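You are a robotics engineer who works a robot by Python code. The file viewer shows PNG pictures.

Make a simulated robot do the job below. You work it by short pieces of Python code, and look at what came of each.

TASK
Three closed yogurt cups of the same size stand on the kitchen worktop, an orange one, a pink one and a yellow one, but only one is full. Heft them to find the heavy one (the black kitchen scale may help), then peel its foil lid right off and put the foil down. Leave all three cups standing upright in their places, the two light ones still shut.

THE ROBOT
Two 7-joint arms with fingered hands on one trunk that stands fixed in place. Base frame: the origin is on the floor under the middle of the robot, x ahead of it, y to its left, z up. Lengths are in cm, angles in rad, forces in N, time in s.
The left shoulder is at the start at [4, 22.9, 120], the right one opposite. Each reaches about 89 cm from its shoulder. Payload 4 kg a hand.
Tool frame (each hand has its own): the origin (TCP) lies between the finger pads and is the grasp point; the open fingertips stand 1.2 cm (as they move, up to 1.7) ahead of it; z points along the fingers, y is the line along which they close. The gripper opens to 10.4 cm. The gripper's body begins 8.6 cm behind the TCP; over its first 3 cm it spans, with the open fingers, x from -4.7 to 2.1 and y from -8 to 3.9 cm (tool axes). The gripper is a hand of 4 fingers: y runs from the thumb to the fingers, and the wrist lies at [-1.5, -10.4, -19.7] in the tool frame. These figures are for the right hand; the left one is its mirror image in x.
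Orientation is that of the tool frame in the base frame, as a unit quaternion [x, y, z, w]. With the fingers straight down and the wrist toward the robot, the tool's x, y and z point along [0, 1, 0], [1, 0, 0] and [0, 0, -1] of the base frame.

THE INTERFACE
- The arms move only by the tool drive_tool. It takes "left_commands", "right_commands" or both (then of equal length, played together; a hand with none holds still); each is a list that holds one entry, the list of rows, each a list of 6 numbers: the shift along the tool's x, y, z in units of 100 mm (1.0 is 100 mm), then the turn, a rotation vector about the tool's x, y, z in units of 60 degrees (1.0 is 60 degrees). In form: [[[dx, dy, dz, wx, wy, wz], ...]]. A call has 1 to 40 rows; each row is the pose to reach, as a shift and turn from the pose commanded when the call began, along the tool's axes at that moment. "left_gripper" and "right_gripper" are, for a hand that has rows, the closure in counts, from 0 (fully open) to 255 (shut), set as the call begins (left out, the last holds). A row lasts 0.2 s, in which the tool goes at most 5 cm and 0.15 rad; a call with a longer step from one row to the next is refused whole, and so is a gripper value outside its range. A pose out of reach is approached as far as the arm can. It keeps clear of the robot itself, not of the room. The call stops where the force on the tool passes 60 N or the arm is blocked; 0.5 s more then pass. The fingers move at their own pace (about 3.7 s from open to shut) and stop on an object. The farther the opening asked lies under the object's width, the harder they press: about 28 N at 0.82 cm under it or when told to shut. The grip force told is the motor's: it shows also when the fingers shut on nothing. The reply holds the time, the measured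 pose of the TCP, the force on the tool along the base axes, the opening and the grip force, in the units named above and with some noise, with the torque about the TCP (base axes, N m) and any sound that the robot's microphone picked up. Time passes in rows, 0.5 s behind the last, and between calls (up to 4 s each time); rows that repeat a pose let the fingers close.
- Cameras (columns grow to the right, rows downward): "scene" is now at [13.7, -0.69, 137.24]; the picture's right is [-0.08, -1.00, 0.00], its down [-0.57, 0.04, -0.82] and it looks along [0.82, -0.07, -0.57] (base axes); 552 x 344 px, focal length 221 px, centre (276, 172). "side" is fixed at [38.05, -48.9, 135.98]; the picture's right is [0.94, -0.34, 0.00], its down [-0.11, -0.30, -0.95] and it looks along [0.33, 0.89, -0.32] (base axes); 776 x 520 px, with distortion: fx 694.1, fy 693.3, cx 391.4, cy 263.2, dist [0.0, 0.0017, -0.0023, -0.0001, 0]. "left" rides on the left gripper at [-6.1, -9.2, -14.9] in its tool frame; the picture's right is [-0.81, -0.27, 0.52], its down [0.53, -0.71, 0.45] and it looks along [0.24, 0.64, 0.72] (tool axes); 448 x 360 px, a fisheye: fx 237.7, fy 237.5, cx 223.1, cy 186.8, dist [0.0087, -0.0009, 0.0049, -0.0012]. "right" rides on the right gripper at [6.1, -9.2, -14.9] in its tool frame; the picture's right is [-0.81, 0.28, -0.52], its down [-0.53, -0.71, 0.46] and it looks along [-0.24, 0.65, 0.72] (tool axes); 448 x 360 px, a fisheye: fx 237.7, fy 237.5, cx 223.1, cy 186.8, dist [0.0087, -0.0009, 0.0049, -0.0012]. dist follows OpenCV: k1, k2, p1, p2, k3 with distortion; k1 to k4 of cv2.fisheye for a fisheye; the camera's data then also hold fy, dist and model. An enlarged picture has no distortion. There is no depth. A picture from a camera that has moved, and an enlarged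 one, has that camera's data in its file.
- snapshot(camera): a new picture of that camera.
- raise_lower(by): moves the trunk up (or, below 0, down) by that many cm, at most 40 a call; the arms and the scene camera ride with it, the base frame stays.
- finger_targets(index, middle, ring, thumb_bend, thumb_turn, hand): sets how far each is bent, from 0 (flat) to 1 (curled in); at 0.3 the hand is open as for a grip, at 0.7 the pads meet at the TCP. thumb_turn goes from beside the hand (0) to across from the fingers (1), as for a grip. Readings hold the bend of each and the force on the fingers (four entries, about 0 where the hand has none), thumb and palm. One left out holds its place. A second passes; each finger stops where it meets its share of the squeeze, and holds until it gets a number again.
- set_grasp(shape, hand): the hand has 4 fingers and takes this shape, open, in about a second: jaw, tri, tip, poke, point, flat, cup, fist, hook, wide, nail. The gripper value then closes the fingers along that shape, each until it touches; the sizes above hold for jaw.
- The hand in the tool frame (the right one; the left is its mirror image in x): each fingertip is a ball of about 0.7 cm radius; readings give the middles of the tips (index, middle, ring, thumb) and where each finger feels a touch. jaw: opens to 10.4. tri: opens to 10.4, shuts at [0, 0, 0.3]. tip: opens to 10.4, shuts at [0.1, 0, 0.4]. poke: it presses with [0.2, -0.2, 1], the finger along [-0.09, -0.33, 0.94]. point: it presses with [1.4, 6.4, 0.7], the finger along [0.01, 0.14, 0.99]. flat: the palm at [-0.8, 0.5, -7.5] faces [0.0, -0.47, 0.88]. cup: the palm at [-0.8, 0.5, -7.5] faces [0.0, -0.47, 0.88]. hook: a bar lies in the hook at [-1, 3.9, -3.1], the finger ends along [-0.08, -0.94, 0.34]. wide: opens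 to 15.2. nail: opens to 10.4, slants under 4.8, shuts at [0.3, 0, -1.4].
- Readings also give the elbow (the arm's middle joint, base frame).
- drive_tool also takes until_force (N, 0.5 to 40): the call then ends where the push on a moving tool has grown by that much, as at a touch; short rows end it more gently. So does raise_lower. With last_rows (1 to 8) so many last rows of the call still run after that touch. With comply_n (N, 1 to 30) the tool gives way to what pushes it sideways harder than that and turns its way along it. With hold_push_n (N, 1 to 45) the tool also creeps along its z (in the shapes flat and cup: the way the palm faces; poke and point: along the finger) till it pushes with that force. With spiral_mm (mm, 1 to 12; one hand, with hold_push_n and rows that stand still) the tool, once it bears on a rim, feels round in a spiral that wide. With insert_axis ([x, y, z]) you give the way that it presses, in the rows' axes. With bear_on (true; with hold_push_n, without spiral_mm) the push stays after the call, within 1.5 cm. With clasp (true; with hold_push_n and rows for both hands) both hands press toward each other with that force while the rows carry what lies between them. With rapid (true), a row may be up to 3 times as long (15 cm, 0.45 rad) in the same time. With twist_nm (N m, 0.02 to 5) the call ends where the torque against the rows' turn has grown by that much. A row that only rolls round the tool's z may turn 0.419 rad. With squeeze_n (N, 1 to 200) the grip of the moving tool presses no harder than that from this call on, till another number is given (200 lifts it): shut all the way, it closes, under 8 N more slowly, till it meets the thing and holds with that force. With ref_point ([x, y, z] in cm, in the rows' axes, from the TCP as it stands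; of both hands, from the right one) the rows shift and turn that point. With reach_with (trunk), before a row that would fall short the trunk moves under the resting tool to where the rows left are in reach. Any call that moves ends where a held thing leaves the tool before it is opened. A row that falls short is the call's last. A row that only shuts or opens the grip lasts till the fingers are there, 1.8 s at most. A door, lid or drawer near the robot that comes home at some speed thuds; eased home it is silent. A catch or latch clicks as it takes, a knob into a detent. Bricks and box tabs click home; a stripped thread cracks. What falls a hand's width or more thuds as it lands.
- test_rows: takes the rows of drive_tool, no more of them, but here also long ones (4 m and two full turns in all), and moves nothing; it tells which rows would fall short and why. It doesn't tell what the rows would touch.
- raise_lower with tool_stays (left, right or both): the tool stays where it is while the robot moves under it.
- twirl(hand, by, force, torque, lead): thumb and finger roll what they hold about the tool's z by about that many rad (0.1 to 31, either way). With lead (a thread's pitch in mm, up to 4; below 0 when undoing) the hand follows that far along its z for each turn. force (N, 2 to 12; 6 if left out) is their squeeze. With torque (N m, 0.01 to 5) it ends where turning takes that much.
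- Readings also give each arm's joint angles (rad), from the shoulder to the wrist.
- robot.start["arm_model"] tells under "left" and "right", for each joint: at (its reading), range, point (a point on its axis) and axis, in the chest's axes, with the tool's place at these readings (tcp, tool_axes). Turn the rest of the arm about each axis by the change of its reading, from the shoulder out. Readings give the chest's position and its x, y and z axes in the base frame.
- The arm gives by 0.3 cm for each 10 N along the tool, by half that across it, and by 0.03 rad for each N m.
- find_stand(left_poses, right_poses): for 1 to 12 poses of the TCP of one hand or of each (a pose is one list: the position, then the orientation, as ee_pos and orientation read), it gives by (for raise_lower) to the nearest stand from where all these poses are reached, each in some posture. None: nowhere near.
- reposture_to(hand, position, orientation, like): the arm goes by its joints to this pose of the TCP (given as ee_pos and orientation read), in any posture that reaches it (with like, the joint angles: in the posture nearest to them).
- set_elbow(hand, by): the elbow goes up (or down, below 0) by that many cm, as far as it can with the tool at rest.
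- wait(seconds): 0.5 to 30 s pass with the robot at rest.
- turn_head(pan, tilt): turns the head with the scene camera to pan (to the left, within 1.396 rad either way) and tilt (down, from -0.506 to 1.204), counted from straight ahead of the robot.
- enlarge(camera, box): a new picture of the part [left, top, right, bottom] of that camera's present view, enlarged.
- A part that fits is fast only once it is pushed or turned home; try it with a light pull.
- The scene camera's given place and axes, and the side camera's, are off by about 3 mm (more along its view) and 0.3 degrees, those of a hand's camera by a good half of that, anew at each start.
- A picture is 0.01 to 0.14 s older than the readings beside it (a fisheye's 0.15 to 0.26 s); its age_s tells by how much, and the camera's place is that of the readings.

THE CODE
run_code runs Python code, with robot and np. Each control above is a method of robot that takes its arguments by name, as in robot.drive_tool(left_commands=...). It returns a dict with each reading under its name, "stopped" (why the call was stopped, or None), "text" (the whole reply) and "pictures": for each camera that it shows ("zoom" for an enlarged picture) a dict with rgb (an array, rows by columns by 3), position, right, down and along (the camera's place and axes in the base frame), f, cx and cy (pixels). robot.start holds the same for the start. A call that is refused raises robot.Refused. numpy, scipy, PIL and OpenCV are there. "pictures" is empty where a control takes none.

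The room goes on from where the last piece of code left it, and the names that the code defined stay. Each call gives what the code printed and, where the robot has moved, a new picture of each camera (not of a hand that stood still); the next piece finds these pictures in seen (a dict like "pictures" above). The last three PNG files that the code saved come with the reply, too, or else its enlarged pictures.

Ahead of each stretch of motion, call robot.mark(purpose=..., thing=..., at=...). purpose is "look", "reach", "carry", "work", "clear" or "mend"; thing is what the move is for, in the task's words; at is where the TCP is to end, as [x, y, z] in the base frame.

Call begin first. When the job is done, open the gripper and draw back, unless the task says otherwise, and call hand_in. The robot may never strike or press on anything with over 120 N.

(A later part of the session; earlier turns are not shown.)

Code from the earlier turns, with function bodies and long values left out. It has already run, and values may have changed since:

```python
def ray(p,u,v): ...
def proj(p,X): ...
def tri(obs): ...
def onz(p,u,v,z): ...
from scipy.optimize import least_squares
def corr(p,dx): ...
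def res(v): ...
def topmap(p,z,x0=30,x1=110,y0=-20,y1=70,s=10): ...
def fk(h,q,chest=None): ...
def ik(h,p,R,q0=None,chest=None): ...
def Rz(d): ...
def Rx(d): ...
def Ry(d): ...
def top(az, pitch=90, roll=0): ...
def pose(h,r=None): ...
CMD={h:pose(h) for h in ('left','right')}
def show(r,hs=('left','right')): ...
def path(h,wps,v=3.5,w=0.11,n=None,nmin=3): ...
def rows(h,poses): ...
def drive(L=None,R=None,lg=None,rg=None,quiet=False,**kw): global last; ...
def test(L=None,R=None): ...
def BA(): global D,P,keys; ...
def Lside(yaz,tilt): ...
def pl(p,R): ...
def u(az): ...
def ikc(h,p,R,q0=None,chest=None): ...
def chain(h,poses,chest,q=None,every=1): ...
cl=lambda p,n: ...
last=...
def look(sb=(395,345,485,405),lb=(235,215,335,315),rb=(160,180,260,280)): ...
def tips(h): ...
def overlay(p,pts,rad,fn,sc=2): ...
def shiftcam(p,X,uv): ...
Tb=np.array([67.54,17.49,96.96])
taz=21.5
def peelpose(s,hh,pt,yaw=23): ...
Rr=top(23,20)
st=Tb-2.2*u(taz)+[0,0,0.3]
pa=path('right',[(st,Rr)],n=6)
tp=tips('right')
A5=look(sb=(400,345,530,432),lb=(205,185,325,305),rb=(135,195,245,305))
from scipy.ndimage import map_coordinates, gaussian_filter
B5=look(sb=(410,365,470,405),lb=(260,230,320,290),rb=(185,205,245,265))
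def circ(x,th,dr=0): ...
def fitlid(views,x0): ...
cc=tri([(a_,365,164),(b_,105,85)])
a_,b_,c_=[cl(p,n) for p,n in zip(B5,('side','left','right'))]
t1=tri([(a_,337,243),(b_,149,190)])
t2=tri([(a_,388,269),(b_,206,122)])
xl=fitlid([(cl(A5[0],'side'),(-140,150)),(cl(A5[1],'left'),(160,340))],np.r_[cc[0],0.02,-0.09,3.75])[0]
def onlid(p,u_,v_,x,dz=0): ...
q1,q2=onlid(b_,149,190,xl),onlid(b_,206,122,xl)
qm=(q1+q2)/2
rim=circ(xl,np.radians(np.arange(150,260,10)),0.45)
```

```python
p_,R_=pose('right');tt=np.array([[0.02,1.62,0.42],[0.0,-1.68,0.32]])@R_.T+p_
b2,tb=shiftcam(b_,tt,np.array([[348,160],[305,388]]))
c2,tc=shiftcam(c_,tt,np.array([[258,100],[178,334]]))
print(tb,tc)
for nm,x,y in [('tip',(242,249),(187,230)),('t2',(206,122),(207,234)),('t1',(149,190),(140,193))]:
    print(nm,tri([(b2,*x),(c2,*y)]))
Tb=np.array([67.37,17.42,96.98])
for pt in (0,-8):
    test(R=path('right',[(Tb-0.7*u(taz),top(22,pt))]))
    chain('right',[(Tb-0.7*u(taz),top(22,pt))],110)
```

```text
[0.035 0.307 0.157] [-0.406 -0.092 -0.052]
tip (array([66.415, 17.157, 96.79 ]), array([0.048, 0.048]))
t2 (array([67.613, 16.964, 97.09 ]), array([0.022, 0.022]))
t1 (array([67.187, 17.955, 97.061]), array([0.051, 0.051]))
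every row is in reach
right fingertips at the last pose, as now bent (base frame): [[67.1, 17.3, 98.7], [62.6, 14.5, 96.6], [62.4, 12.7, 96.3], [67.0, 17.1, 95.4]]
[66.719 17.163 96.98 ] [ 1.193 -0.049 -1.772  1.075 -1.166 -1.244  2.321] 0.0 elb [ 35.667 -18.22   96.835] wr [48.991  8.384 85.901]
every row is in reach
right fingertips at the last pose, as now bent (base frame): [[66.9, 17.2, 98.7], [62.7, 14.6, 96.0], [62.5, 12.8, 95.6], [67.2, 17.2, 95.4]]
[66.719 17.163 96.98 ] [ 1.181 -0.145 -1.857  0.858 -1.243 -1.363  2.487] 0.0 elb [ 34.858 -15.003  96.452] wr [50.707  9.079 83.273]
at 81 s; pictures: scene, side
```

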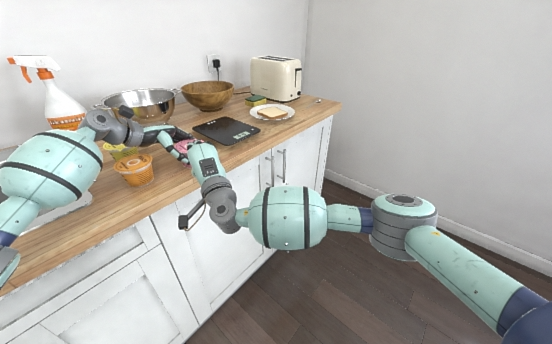

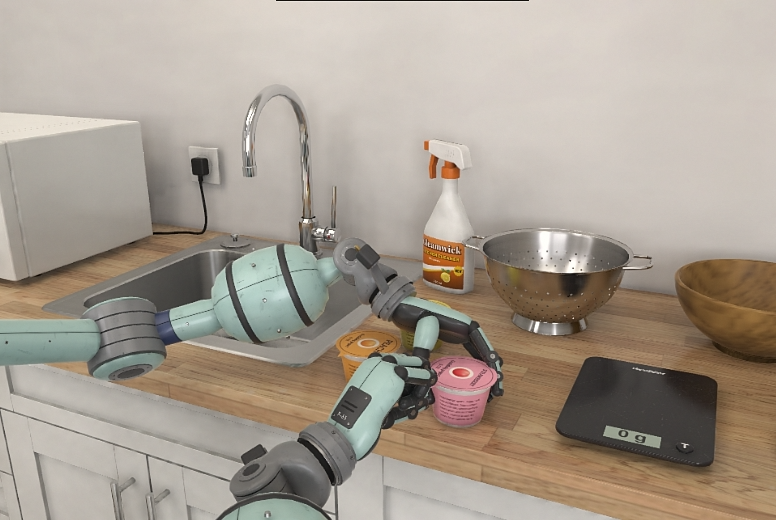

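```python
Tb=np.array([67.40,17.46,97.07])
Rr=top(22,-2)
cpt=Tb-0.35*u(taz)+[0,0,-0.07]
tgt=cpt-Rr@np.array([0.05,-0.08,0.33])
robot.mark(purpose='mend',thing='tab of the foil lid of the pink cup',at=list(map(float,tgt)))
pa=path('right',[(tgt-1.0*u(taz),Rr),(tgt,Rr)],v=0.4,w=0.08)
r=drive(R=pa+[pa[-1]]);print(tgt)
tp=tips('right');print(tp)
A6=look(sb=(400,355,480,415),lb=(250,230,315,295),rb=(185,205,245,265))
```

```text
t 83.3 stopped None chest 109.8 []
right {'ee_pos': [66.61, 17.15, 97.08], 'orientation': [0.388, 0.576, 0.598, 0.4], 'wrist_force': [-0.6, -0.3, 0.8], 'torque': [0.0, -0.01, -0.02], 'grip_width': 1.59, 'finger_force': 0.1, 'shape': 'tip', 'bend': [0.61, 0.93, 0.95, 0.62, 1.0], 'finger forces': [0.0, 0.1, 0.1, 0.1, 0.1, 0.0], 'fingertips': [[-0.1, 1.62, 0.42], [-0.88, -0.39, -4.74], [-2.47, -0.68, -5.56], [-0.11, -1.7, 0.29]], 'joint angles': [1.124, -0.021, -1.635, 1.136, -1.307, -1.199, 2.258], 'elbow': [34.92, -18.97, 94.93]}
[66.785 17.161 97.068]
[[66.985 17.19  98.713]
 [62.572 14.548 96.52 ]
 [62.425 12.771 96.196]
 [66.973 17.186 95.391]]
at 83 s; pictures: scene, right, left, side, 126_zoom.png, 127_zoom.png, 128_zoom.png
```

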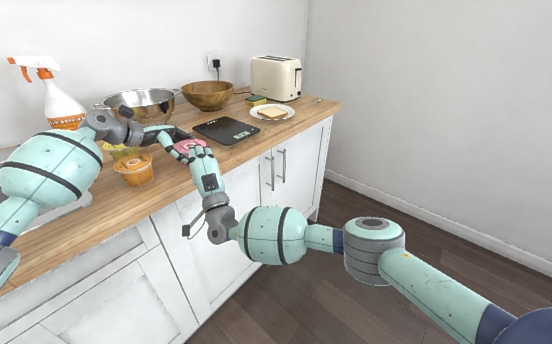

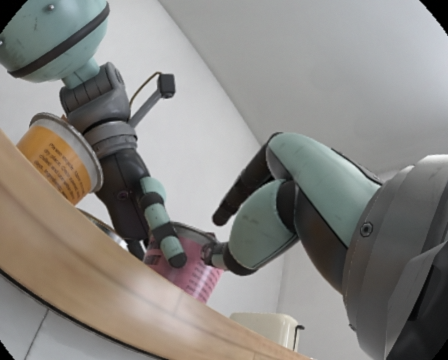

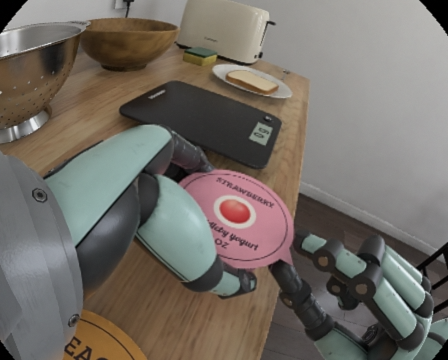

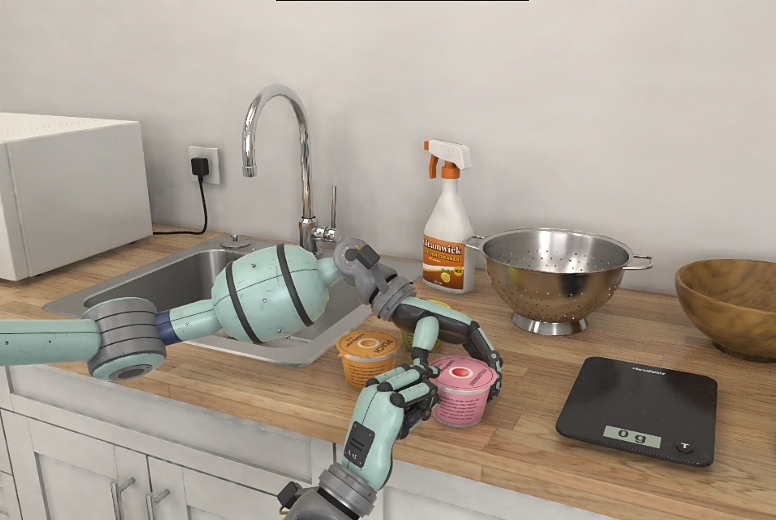

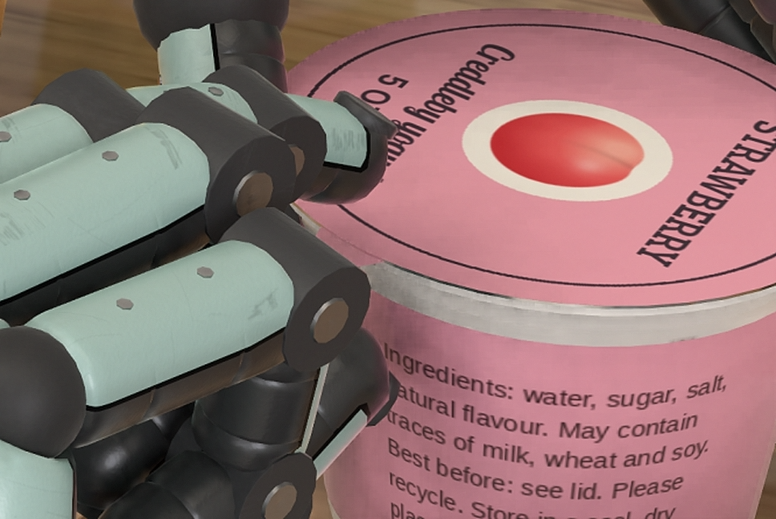

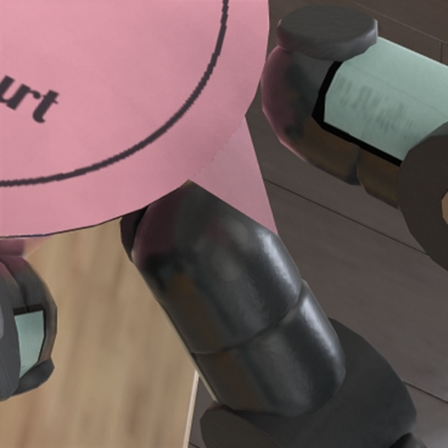

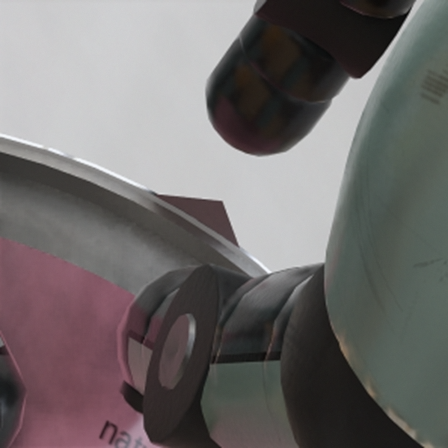

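```python
a_,b_,c_=[cl(p,n) for p,n in zip(A6,('side','left','right'))]
p_,R_=pose('right');tt=np.array([[0.02,1.62,0.42],[0.0,-1.68,0.32]])@R_.T+p_
b2,tb=shiftcam(b_,tt,np.array([[325,103],[193,250]]))
c2,tc=shiftcam(c_,tt,np.array([[258,100],[178,334]]))
print(tb,tc)
for nm,x,y in [('tip',(277,236),(222,200)),('t2',(246,116),(238,247)),('t1',(190,180),(153,194))]:
    X,e_=tri([(b2,*x),(c2,*y)]);print(nm,X,e_,R_.T@(X-p_))
overlay(b2,tt,[.63,.63],'o1.png');overlay(c2,tt,[.63,.63],'o2.png')
```

```text
[0.063 0.161 0.181] [-0.469 -0.168 -0.051]
tip [66.405 17.299 96.875] [0.015 0.015] [ 0.214 -0.201 -0.14 ]
t2 [67.639 16.943 97.097] [0.038 0.038] [-0.582 -0.012  0.874]
t1 [67.183 18.087 97.129] [0.023 0.023] [0.65  0.016 0.887]
at 83 s; pictures: o1.png, o2.png
```

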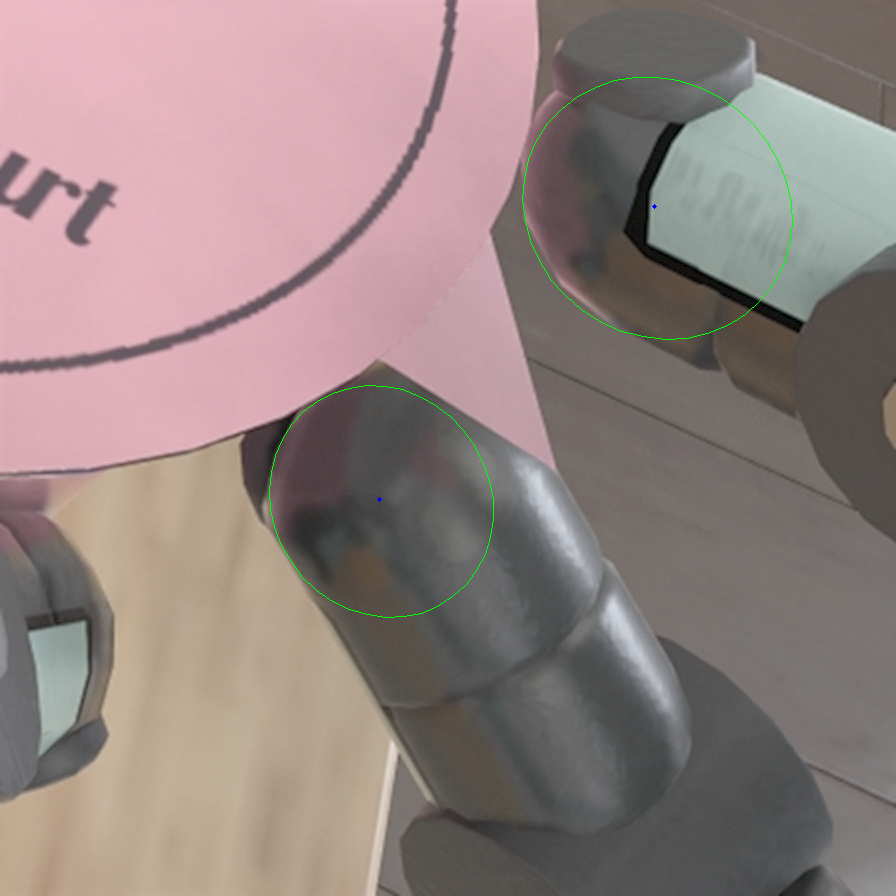

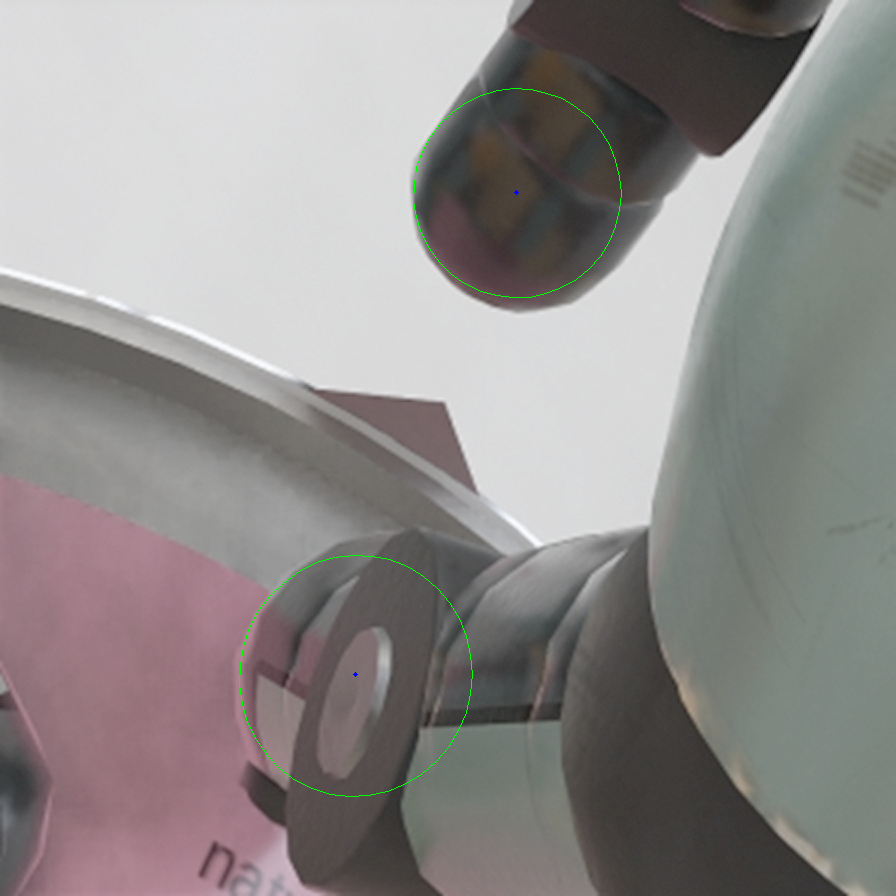

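```python
tgt=tgt+Rr@np.array([0.03,0,0.28])
robot.mark(purpose='mend',thing='tab of the foil lid of the pink cup',at=list(map(float,tgt)))
r=drive(R=[(tgt,Rr)]*2)
r=drive(R=[(tgt,Rr)]*8,rg=255,squeeze_n=7.5)
tp=tips('right');print(tp);show(last,['left'])
A7=look(sb=(400,355,480,415),lb=(250,230,315,295),rb=(185,205,245,265))
```

```text
t 83.9 stopped None chest 109.81 []
right {'ee_pos': [67.06, 17.33, 97.05], 'orientation': [0.388, 0.576, 0.597, 0.401], 'wrist_force': [-0.1, 0.1, -0.4], 'torque': [-0.01, 0.01, -0.04], 'grip_width': 1.59, 'finger_force': 0.1, 'shape': 'tip', 'bend': [0.61, 0.93, 0.95, 0.62, 1.0], 'finger forces': [0.0, 0.1, 0.1, 0.0, 0.1, 0.1], 'fingertips': [[-0.1, 1.62, 0.42], [-0.88, -0.39, -4.74], [-2.47, -0.68, -5.56], [-0.11, -1.7, 0.29]], 'joint angles': [1.127, -0.031, -1.635, 1.114, -1.311, -1.196, 2.272], 'elbow': [34.82, -18.93, 95.19]}
t 86.2 stopped None chest 109.81 [('left_mean force', [0.88, 0.28, -1.44]), ('right_mean force', [-0.74, -0.33, 1.57])]
right {'ee_pos': [67.05, 17.24, 97.25], 'orientation': [0.388, 0.575, 0.598, 0.401], 'wrist_force': [-0.6, -0.7, 2.9], 'mean force': [-0.74, -0.33, 1.57], 'torque': [0.07, -0.03, -0.02], 'grip_width': 0.0, 'finger_force': 7.6, 'shape': 'tip', 'bend': [0.69, 1.0, 1.0, 0.69, 1.0], 'finger forces': [10.0, 0.1, 0.1, 0.0, 7.0, 0.1], 'fingertips': [[0.21, 0.29, 0.4], [-0.81, -0.33, -5.72], [-2.49, -0.63, -6.52], [-0.04, -0.8, 0.27]], 'touch': [[0.11, -0.12, 0.67], None, None, [0.04, -0.26, 0.23]], 'joint angles': [1.127, -0.03, -1.635, 1.115, -1.311, -1.197, 2.271], 'elbow': [34.82, -18.93, 95.19]}
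[[67.331 17.58  97.555]
 [62.072 14.341 96.705]
 [61.975 12.488 96.37 ]
 [67.342 17.318 96.461]]
t 86.2 stopped None chest 109.81 [('left_mean force', [0.88, 0.28, -1.44]), ('right_mean force', [-0.74, -0.33, 1.57])]
left {'ee_pos': [71.45, 19.16, 94.49], 'orientation': [0.694, 0.599, -0.301, 0.262], 'wrist_force': [0.5, 0.1, -2.4], 'mean force': [0.88, 0.28, -1.44], 'torque': [-0.06, -0.11, -0.02], 'grip_width': 6.44, 'finger_force': 15.3, 'shape': 'jaw', 'bend': [0.45, 0.49, 0.5, 0.44, 1.0], 'finger forces': [5.9, 7.4, 0.0, 0.0, 13.2, 0.1], 'fingertips': [[-0.59, 3.84, 0.43], [1.09, 3.37, 0.49], [2.65, 3.3, 0.0], [0.05, -4.13, 0.22]], 'touch': [[-0.93, 3.89, -2.48], [1.0, 2.92, 0.41], None, [0.09, -3.59, 0.03]], 'joint angles': [1.114, 0.581, -0.656, 1.101, 1.539, -1.121, 0.318], 'elbow': [31.88, 40.27, 98.7]}
at 86 s; pictures: scene, right, left, side, 132_zoom.png, 133_zoom.png, 134_zoom.png
```

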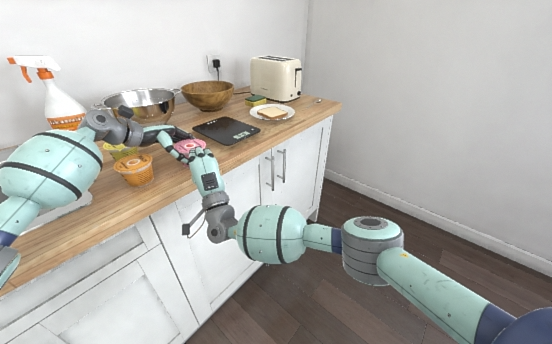

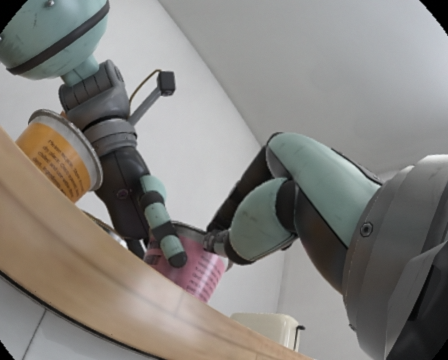

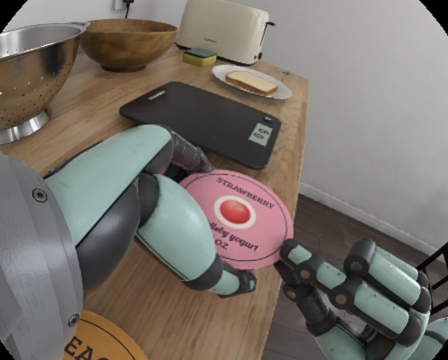

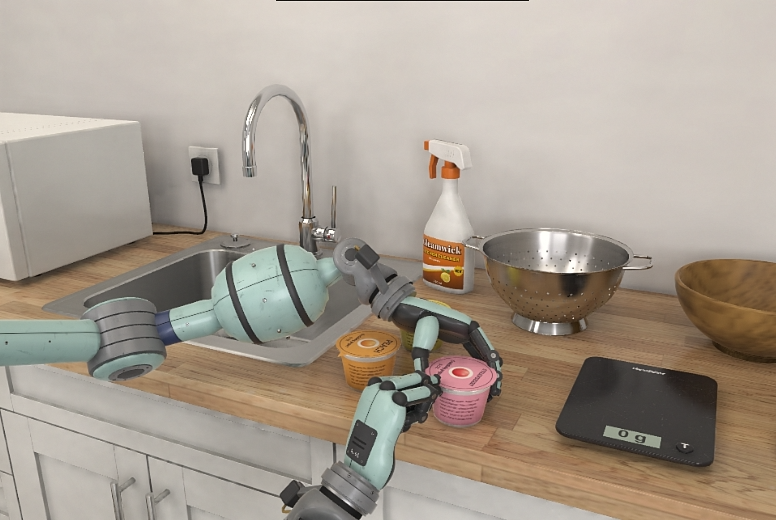

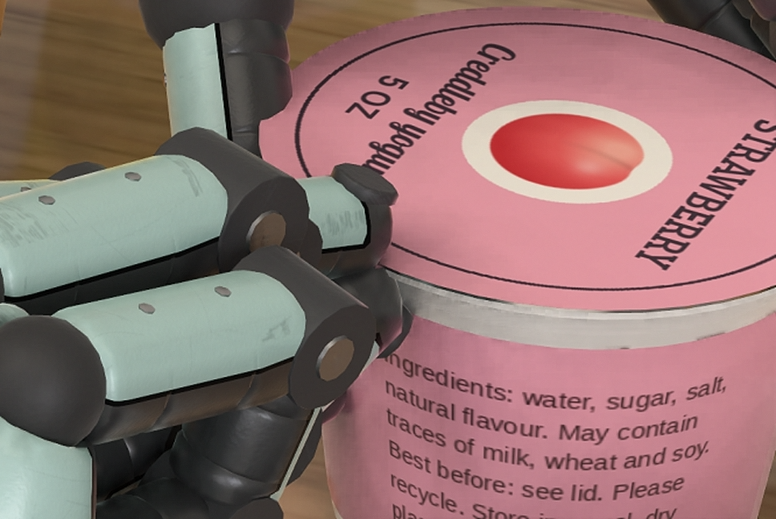

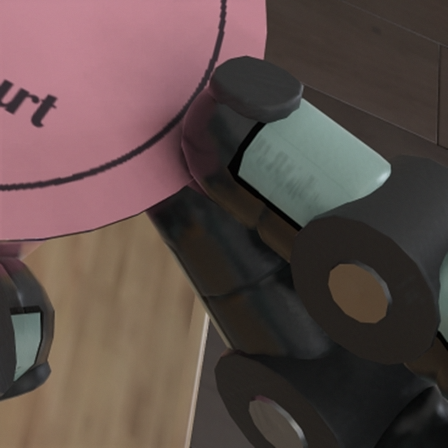

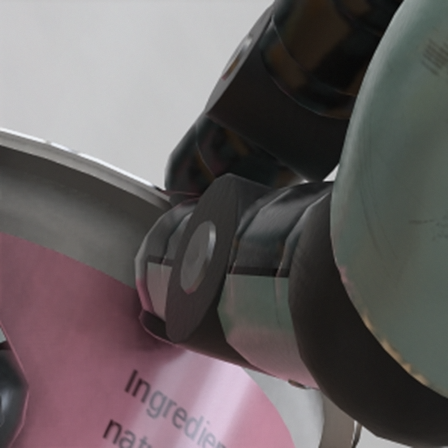

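```python
pp=np.array([0.08,-0.25,0.33])
def peelpose(s,hh,pt,yaw=22):
    R=top(yaw,pt);return (Tb+s*u(taz)+[0,0,hh]-R@pp,R)
print(CMD['right'][0]+CMD['right'][1]@pp-Tb)
end=peelpose(8.8,9.4,48,30)
robot.mark(purpose='work',thing='foil lid of the pink cup (peel off)',at=list(map(float,end[0])))
pa=path('right',[peelpose(-0.2,0.05,20),peelpose(-0.23,0.25,40)],w=0.08)
r=drive(R=pa);show(last,['left'])
def rel():
    p_,R_=pose('right');d=p_+R_@pp-Tb;print('pinch rel',np.array([d@u(taz),d@u(taz+90),d[2]]))
rel()
A8=look(sb=(400,355,480,415),lb=(250,220,320,290),rb=(185,205,245,265))
```

```text
[-0.083  0.034 -0.23 ]
t 89.3 stopped None chest 110.04 []
right {'ee_pos': [66.99, 17.19, 97.83], 'orientation': [0.506, 0.751, 0.354, 0.235], 'wrist_force': [-0.3, -1.3, 0.9], 'torque': [-0.03, 0.01, 0.03], 'grip_width': 0.0, 'finger_force': 5.6, 'shape': 'tip', 'bend': [0.69, 0.98, 0.99, 0.69, 1.0], 'finger forces': [3.6, 0.0, 0.0, 0.0, 5.1, 0.0], 'fingertips': [[0.21, 0.29, 0.4], [-0.99, -0.43, -5.33], [-2.47, -0.64, -6.26], [-0.2, -0.8, 0.21]], 'touch': [[0.04, -0.03, 0.56], None, None, [0.24, -0.59, 0.54]], 'joint angles': [1.311, 0.089, -1.456, 1.508, -0.178, -1.014, 1.461], 'elbow': [37.76, -22.94, 101.57]}
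t 89.3 stopped None chest 110.04 []
left {'ee_pos': [71.68, 19.26, 94.5], 'orientation': [0.694, 0.599, -0.302, 0.261], 'wrist_force': [1.1, 3.2, -1.5], 'torque': [-0.08, -0.01, -0.11], 'grip_width': 6.44, 'finger_force': 15.1, 'shape': 'jaw', 'bend': [0.45, 0.49, 0.5, 0.44, 1.0], 'finger forces': [6.1, 7.7, 0.0, 0.0, 13.8, 0.0], 'fingertips': [[-0.59, 3.84, 0.43], [1.09, 3.37, 0.49], [2.65, 3.3, 0.0], [0.05, -4.13, 0.22]], 'touch': [[-0.86, 3.84, -2.48], [1.18, 2.93, 0.45], None, [0.11, -3.59, -0.01]], 'joint angles': [1.114, 0.581, -0.656, 1.096, 1.541, -1.124, 0.314], 'elbow': [31.68, 40.17, 98.71]}
pinch rel [-0.387 -0.018  0.357]
at 89 s; pictures: scene, right, side, 137_zoom.png, 138_zoom.png, 139_zoom.png
```

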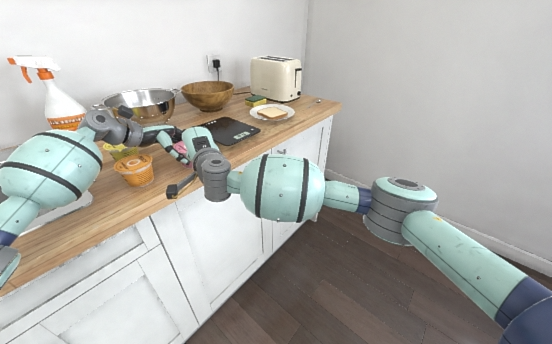

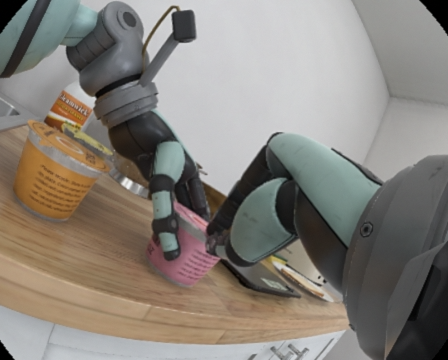

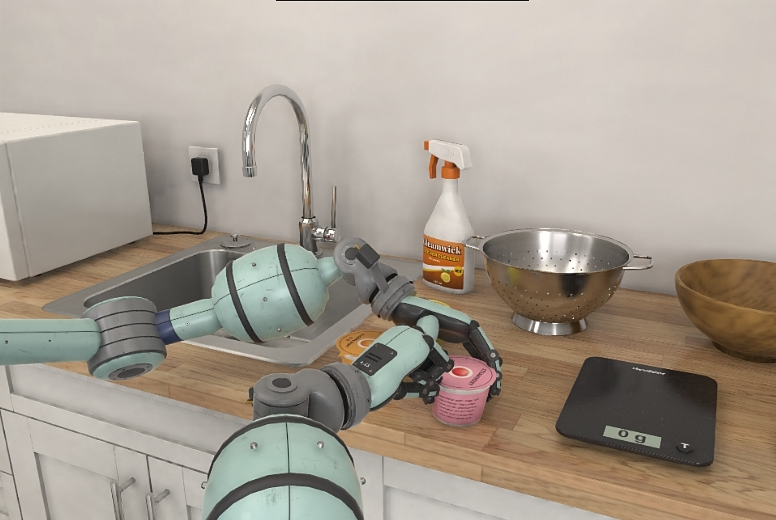

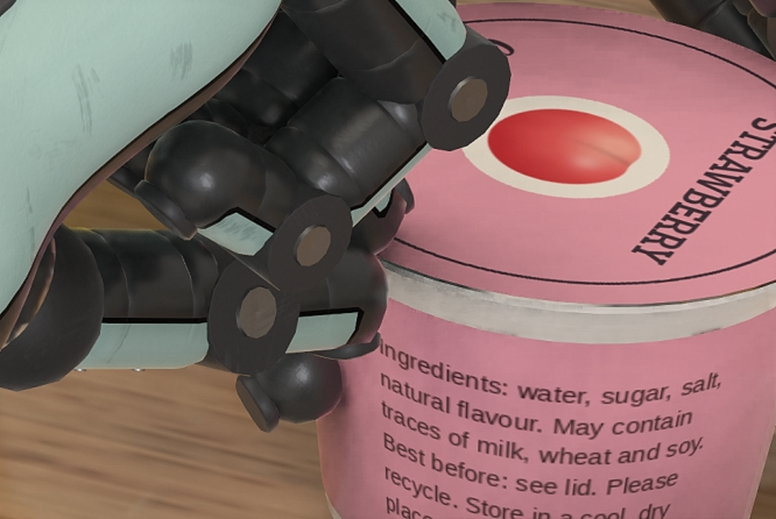

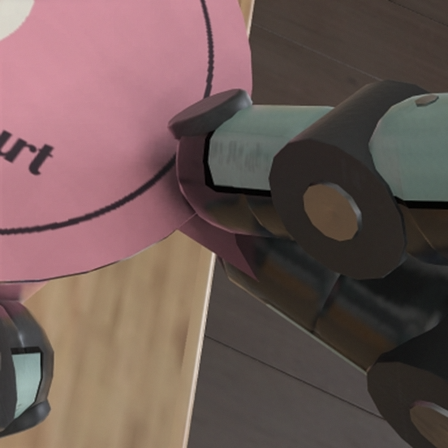

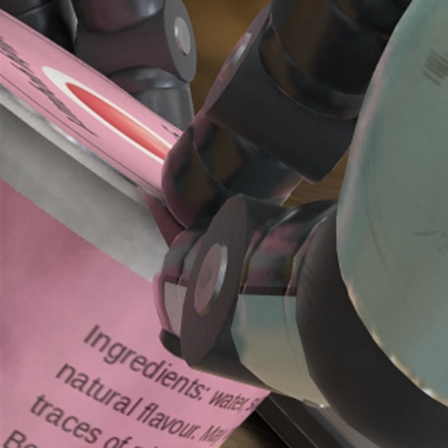

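```python
rest=np.array([[66.405,17.299,96.875],[67.639,16.943,97.097],[67.183,18.087,97.129]])
def sh(p,t):
    q=dict(p);q['position']=p['position']+t;return q
A9=look(sb=(415,375,455,402),lb=(268,238,308,278),rb=(195,222,235,262))
tp=tips('right')
overlay(sh(cl(A9[1],'left'),tb),list(rest)+list(tp[[0,3]]),[0,0,0,.63,.63],'o1.png');overlay(sh(cl(A9[2],'right'),tc),list(rest)+list(tp[[0,3]]),[0,0,0,.63,.63],'o2.png')
overlay(sh(cl(A7[1],'left'),tb),list(rest),[0,0,0],'o3.png')
```

```text
at 89 s; pictures: o1.png, o2.png, o3.png
```

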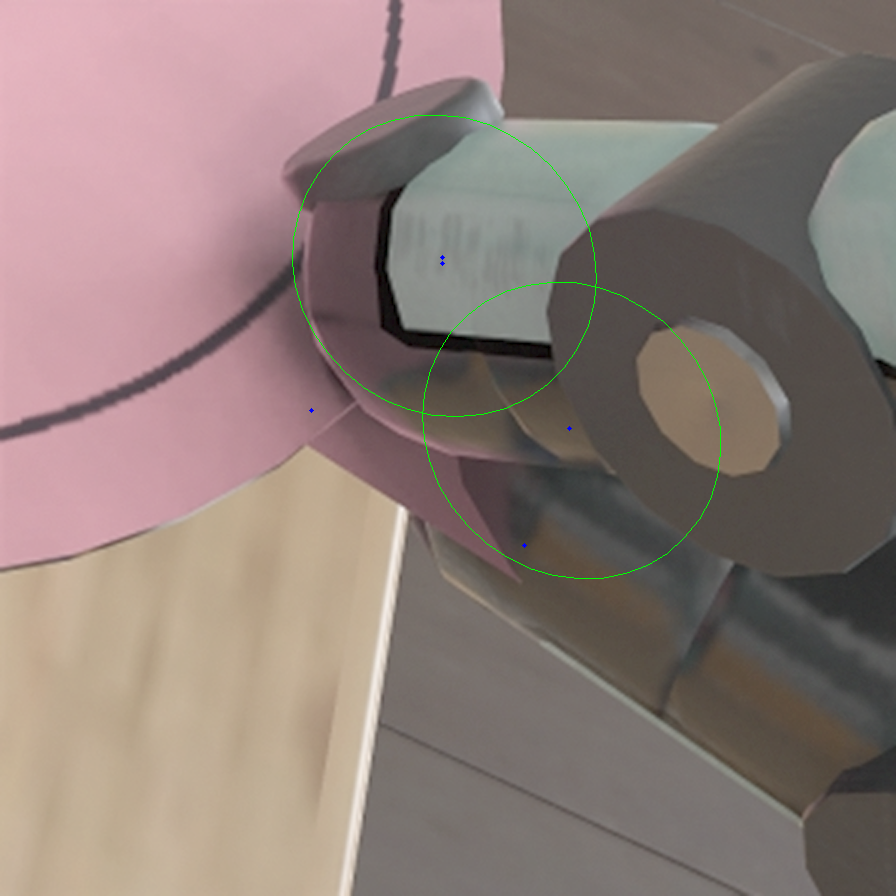

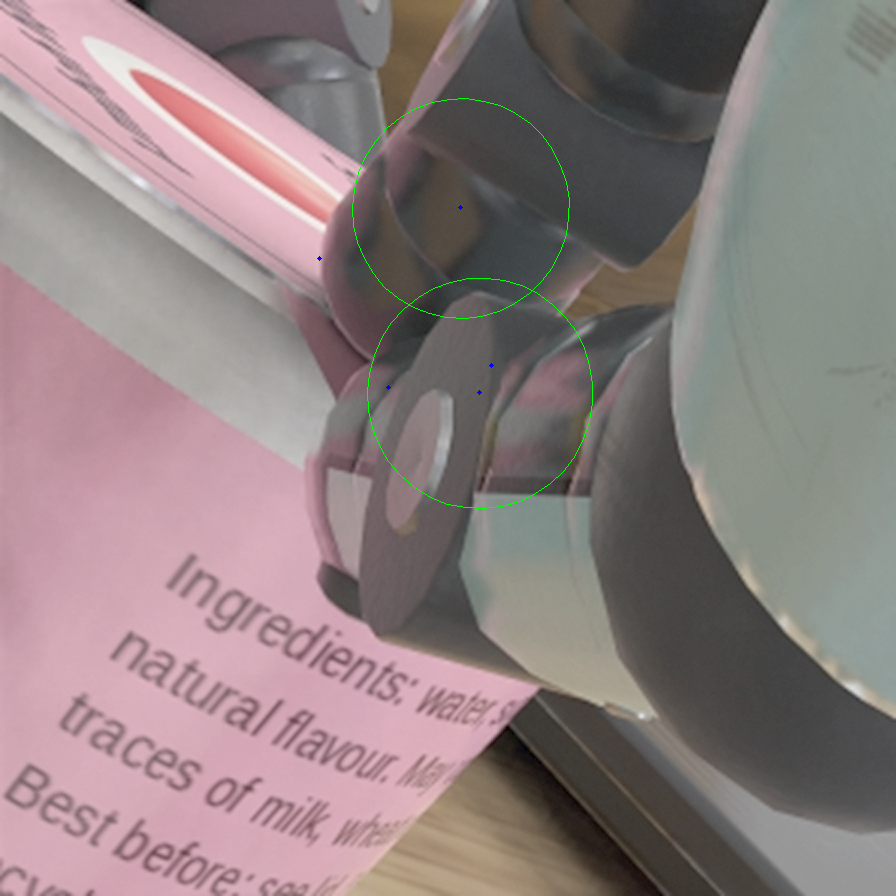

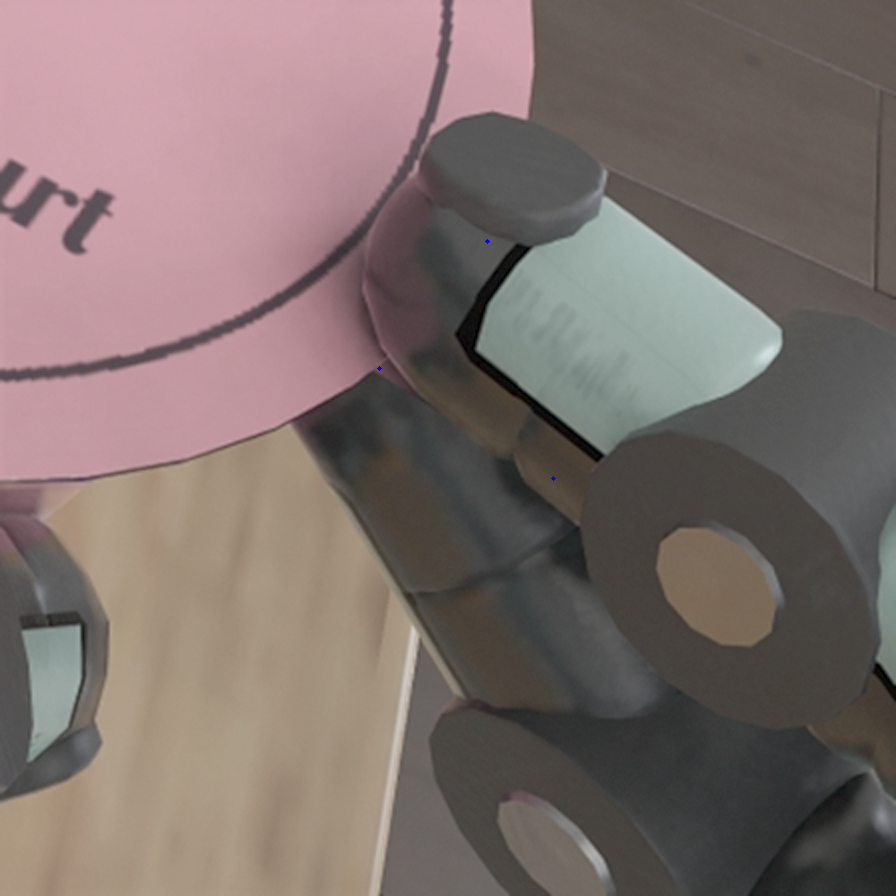

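```python
Rr=top(22,-6)
st=Tb-1.7*u(taz)+[0,0,0.0]
robot.mark(purpose='mend',thing='tab of the foil lid of the pink cup',at=list(map(float,st)))
r=drive(R=[CMD['right']],rg=220)
A10=look(sb=(400,355,480,415),lb=(250,220,320,290),rb=(185,205,245,265))
```

```text
t 90.3 stopped None chest 110.04 [('left_mean force', [0.6, 1.51, -1.74]), ('right_mean force', [-0.38, -1.25, 0.43])]
right {'ee_pos': [67.09, 17.25, 97.79], 'orientation': [0.505, 0.751, 0.353, 0.235], 'wrist_force': [-0.1, -0.9, 0.0], 'mean force': [-0.38, -1.25, 0.43], 'torque': [0.02, 0.01, 0.03], 'grip_width': 1.26, 'finger_force': 0.0, 'shape': 'tip', 'bend': [0.63, 0.93, 0.95, 0.64, 1.0], 'finger forces': [0.1, 0.1, 0.0, 0.0, 0.1, 0.0], 'fingertips': [[0.11, 1.44, 0.39], [-0.9, -0.41, -4.73], [-2.52, -0.71, -5.51], [0.08, -1.63, 0.27]], 'joint angles': [1.311, 0.087, -1.456, 1.508, -0.18, -1.014, 1.461], 'elbow': [37.76, -22.94, 101.57]}
at 90 s; pictures: scene, right, side, 145_zoom.png, 146_zoom.png, 147_zoom.png
```

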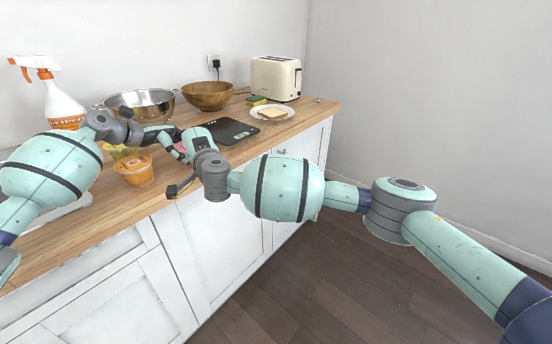

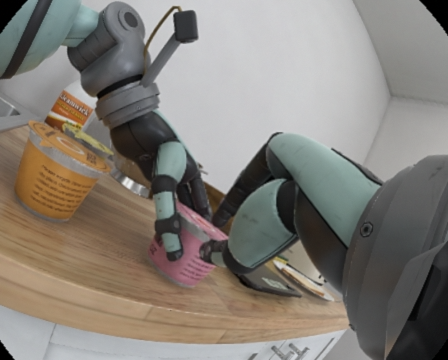

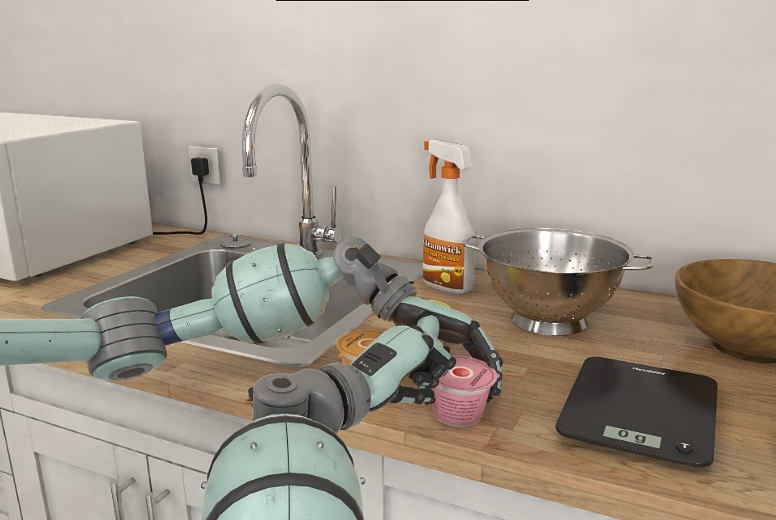

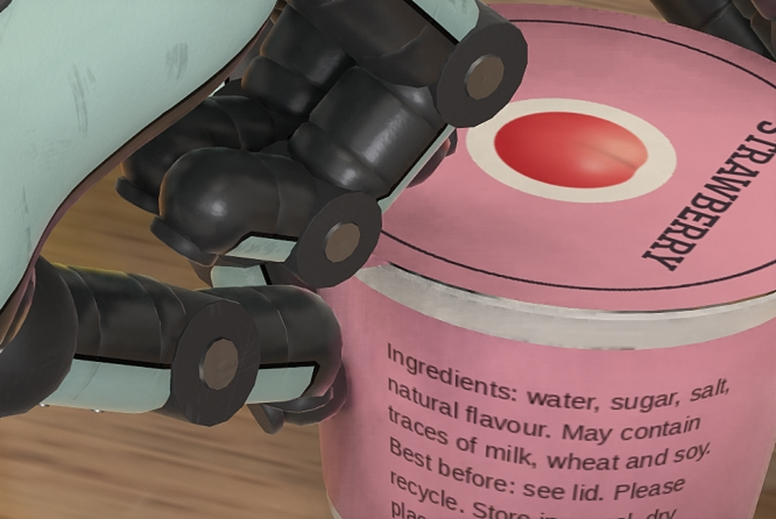

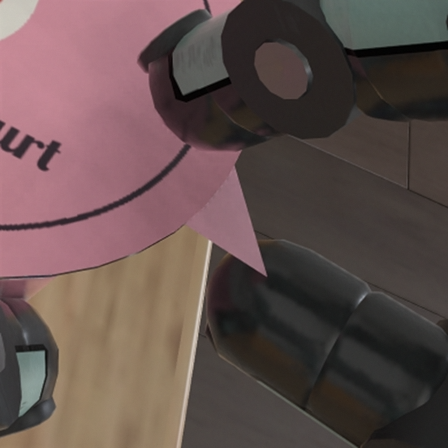

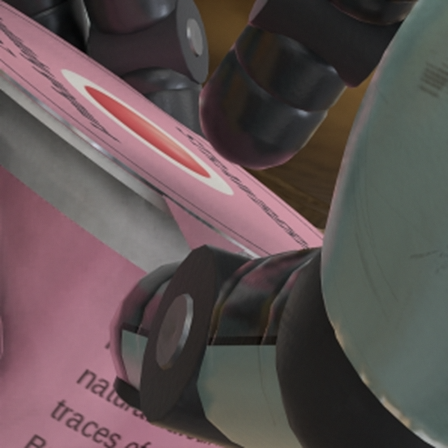

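```python
r=drive(L=[(CMD['left'][0]+[0,0,-0.1],CMD['left'][1])],lg=255,squeeze_n=20)
Rr=top(22,-5)
tgt=Tb-0.42*u(taz)+0.08*u(taz+90)+[0,0,-0.05]-Rr@np.array([0.05,-0.2,0.33])
robot.mark(purpose='mend',thing='tab of the foil lid of the pink cup',at=list(map(float,tgt)))
pa=path('right',[(tgt,Rr)],w=0.11)
r=drive(R=pa+[pa[-1]]);print(tgt);rel();show(last,['left'])
A11=look(sb=(400,355,480,415),lb=(250,230,315,295),rb=(185,205,245,265))
```

```text
t 91.0 stopped None chest 110.04 []
left {'ee_pos': [71.63, 19.17, 94.46], 'orientation': [0.693, 0.601, -0.302, 0.261], 'wrist_force': [0.3, 0.3, 0.4], 'torque': [-0.01, -0.03, -0.01], 'grip_width': 5.86, 'finger_force': 20.1, 'shape': 'jaw', 'bend': [0.48, 0.5, 0.52, 0.46, 0.99], 'finger forces': [9.6, 9.9, 0.0, 0.0, 19.5, 0.0], 'fingertips': [[-0.58, 3.57, 0.32], [1.18, 3.25, 0.43], [2.72, 3.09, -0.01], [-0.06, -4.11, 0.27]], 'touch': [[-0.95, 3.77, -2.48], [1.01, 2.94, 0.41], None, [0.02, -3.56, 0.12]], 'joint angles': [1.11, 0.583, -0.656, 1.103, 1.538, -1.119, 0.321], 'elbow': [31.76, 40.57, 98.94]}
t 94.1 stopped None chest 109.85 []
right {'ee_pos': [66.72, 17.19, 97.24], 'orientation': [0.377, 0.562, 0.611, 0.411], 'wrist_force': [-0.6, 0.9, 0.6], 'torque': [0.04, -0.01, -0.04], 'grip_width': 1.2, 'finger_force': 0.1, 'shape': 'tip', 'bend': [0.63, 0.93, 0.95, 0.65, 1.0], 'finger forces': [0.1, 0.0, 0.1, 0.0, 0.1, 0.0], 'fingertips': [[0.11, 1.44, 0.39], [-0.9, -0.41, -4.73], [-2.52, -0.71, -5.51], [0.07, -1.55, 0.38]], 'joint angles': [1.096, -0.04, -1.604, 1.08, -1.403, -1.208, 2.306], 'elbow': [34.5, -18.38, 93.93]}
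[66.678 17.204 97.19 ]
pinch rel [-0.383  0.082 -0.051]
t 94.1 stopped None chest 109.85 []
left {'ee_pos': [71.61, 19.15, 94.45], 'orientation': [0.693, 0.6, -0.301, 0.261], 'wrist_force': [-0.3, 0.2, -0.1], 'torque': [-0.02, -0.03, -0.01], 'grip_width': 5.81, 'finger_force': 20.0, 'shape': 'jaw', 'bend': [0.48, 0.5, 0.52, 0.46, 1.0], 'finger forces': [9.0, 10.2, 0.1, 0.0, 19.6, 0.1], 'fingertips': [[-0.58, 3.57, 0.32], [1.18, 3.25, 0.43], [2.72, 3.09, -0.01], [-0.06, -4.11, 0.27]], 'touch': [[-0.96, 3.79, -2.49], [1.0, 2.86, 0.37], None, [0.01, -3.6, 0.12]], 'joint angles': [1.112, 0.583, -0.656, 1.105, 1.538, -1.121, 0.323], 'elbow': [31.77, 40.1, 99.01]}
at 94 s; pictures: scene, right, left, side, 151_zoom.png, 152_zoom.png, 153_zoom.png
```

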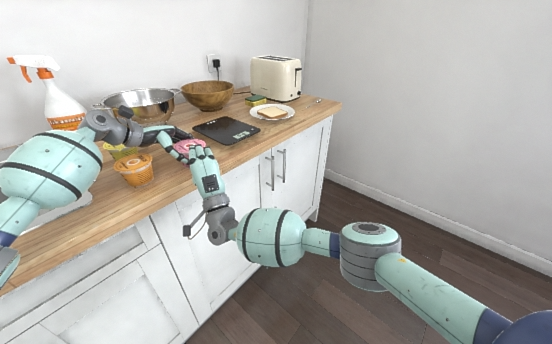

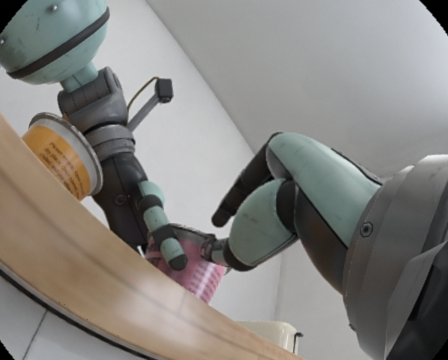

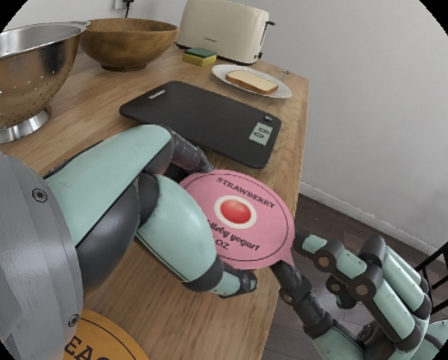

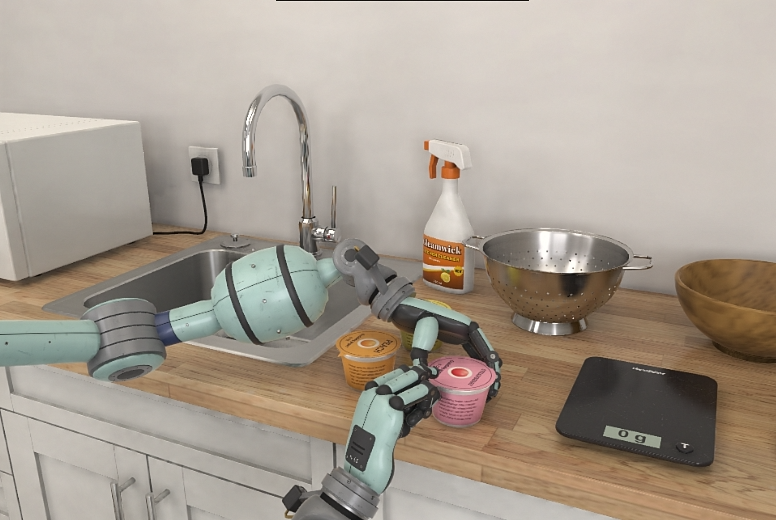

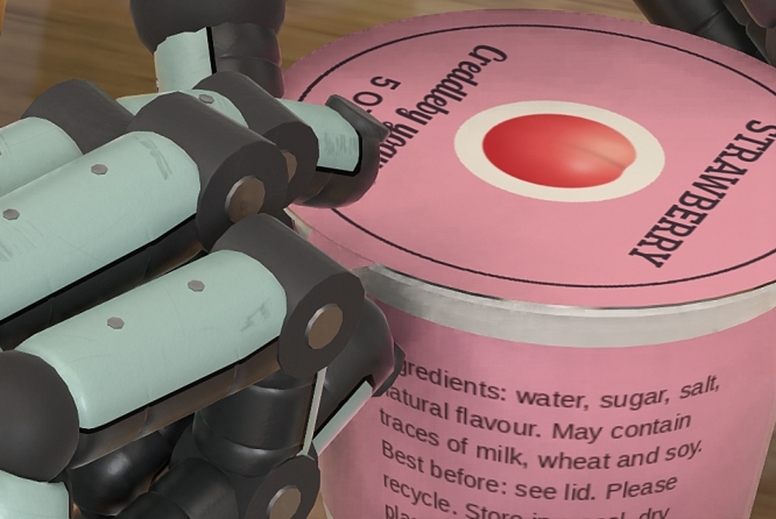

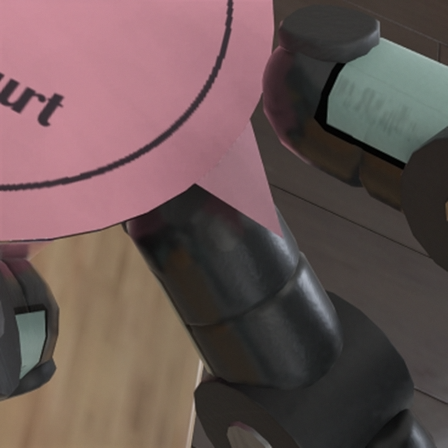

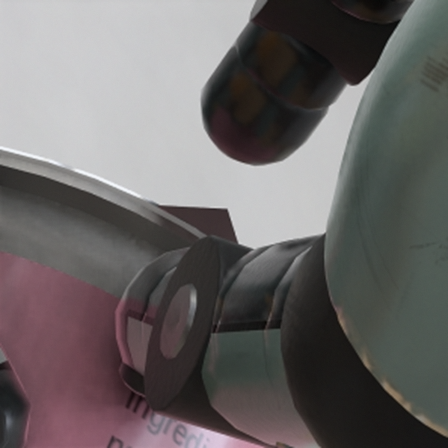

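```python
def brief():
    r=last;p_,R_=pose('right');d=p_+R_@pp-Tb;F=np.array(r.get('right_mean force',r['right_wrist_force']));E=np.stack([u(taz),u(taz+90),[0,0,1]])
    print('t',r['time_s'],r['stopped'],'rel',E@d,'F',E@F,'Fnow',E@r['right_wrist_force'],'T',E@r['right_torque'],'gf',r['right_finger_force'],r['right_finger forces'],'tips',r['right_fingertips'][0],r['right_fingertips'][3],'touch',r.get('right_touch'))
    print('   L',r['left_ee_pos'],r.get('left_mean force',r['left_wrist_force']),r['left_finger forces'])
r=drive(R=[CMD['right']]*5,rg=255,squeeze_n=7.5,quiet=True);brief()
robot.mark(purpose='work',thing='foil lid of the pink cup (peel off)',at=list(map(float,end[0])))
pa=path('right',[(CMD['right'][0]+[0,0,0.4],Rr)],n=4)
r=drive(R=pa,squeeze_n=11,quiet=True);brief()
A12=look(sb=(400,355,480,415),lb=(250,230,315,295),rb=(185,205,245,265))
```

```text
t 96.7 None rel [-0.372  0.11  -0.001] F [ 0.967 -0.327 -0.05 ] Fnow [ 2.622 -0.71   0.   ] T [ 0.015 -0.017  0.   ] gf 7.4 [3.6, 0.1, 0.0, 0.0, 6.9, 0.0] tips [0.15, 0.37, 0.31] [0.01, -0.87, 0.32] touch [[0.24, -0.09, 0.45], None, None, [-0.05, -0.29, 0.31]]
   L [71.58, 19.17, 94.48] [-1.18, -0.1, 0.53] [9.4, 9.1, 0.1, 0.1, 20.9, 0.0]
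t 97.8 None rel [-0.407  0.049  0.158] F [ 2.292 -1.548 -4.3  ] Fnow [ 2.292 -1.548 -4.3  ] T [ 0.013  0.006 -0.03 ] gf 11.1 [6.1, 0.0, 0.1, 0.0, 10.7, 0.0] tips [0.12, 0.27, 0.18] [0.01, -0.87, 0.32] touch [[0.16, -0.08, 0.33], None, None, [0.02, -0.33, 0.12]]
   L [71.49, 19.19, 94.44] [-3.1, 0.7, 2.3] [8.5, 9.2, 0.1, 0.0, 20.6, 0.1]
at 98 s; pictures: scene, right, side, 157_zoom.png, 158_zoom.png, 159_zoom.png
```

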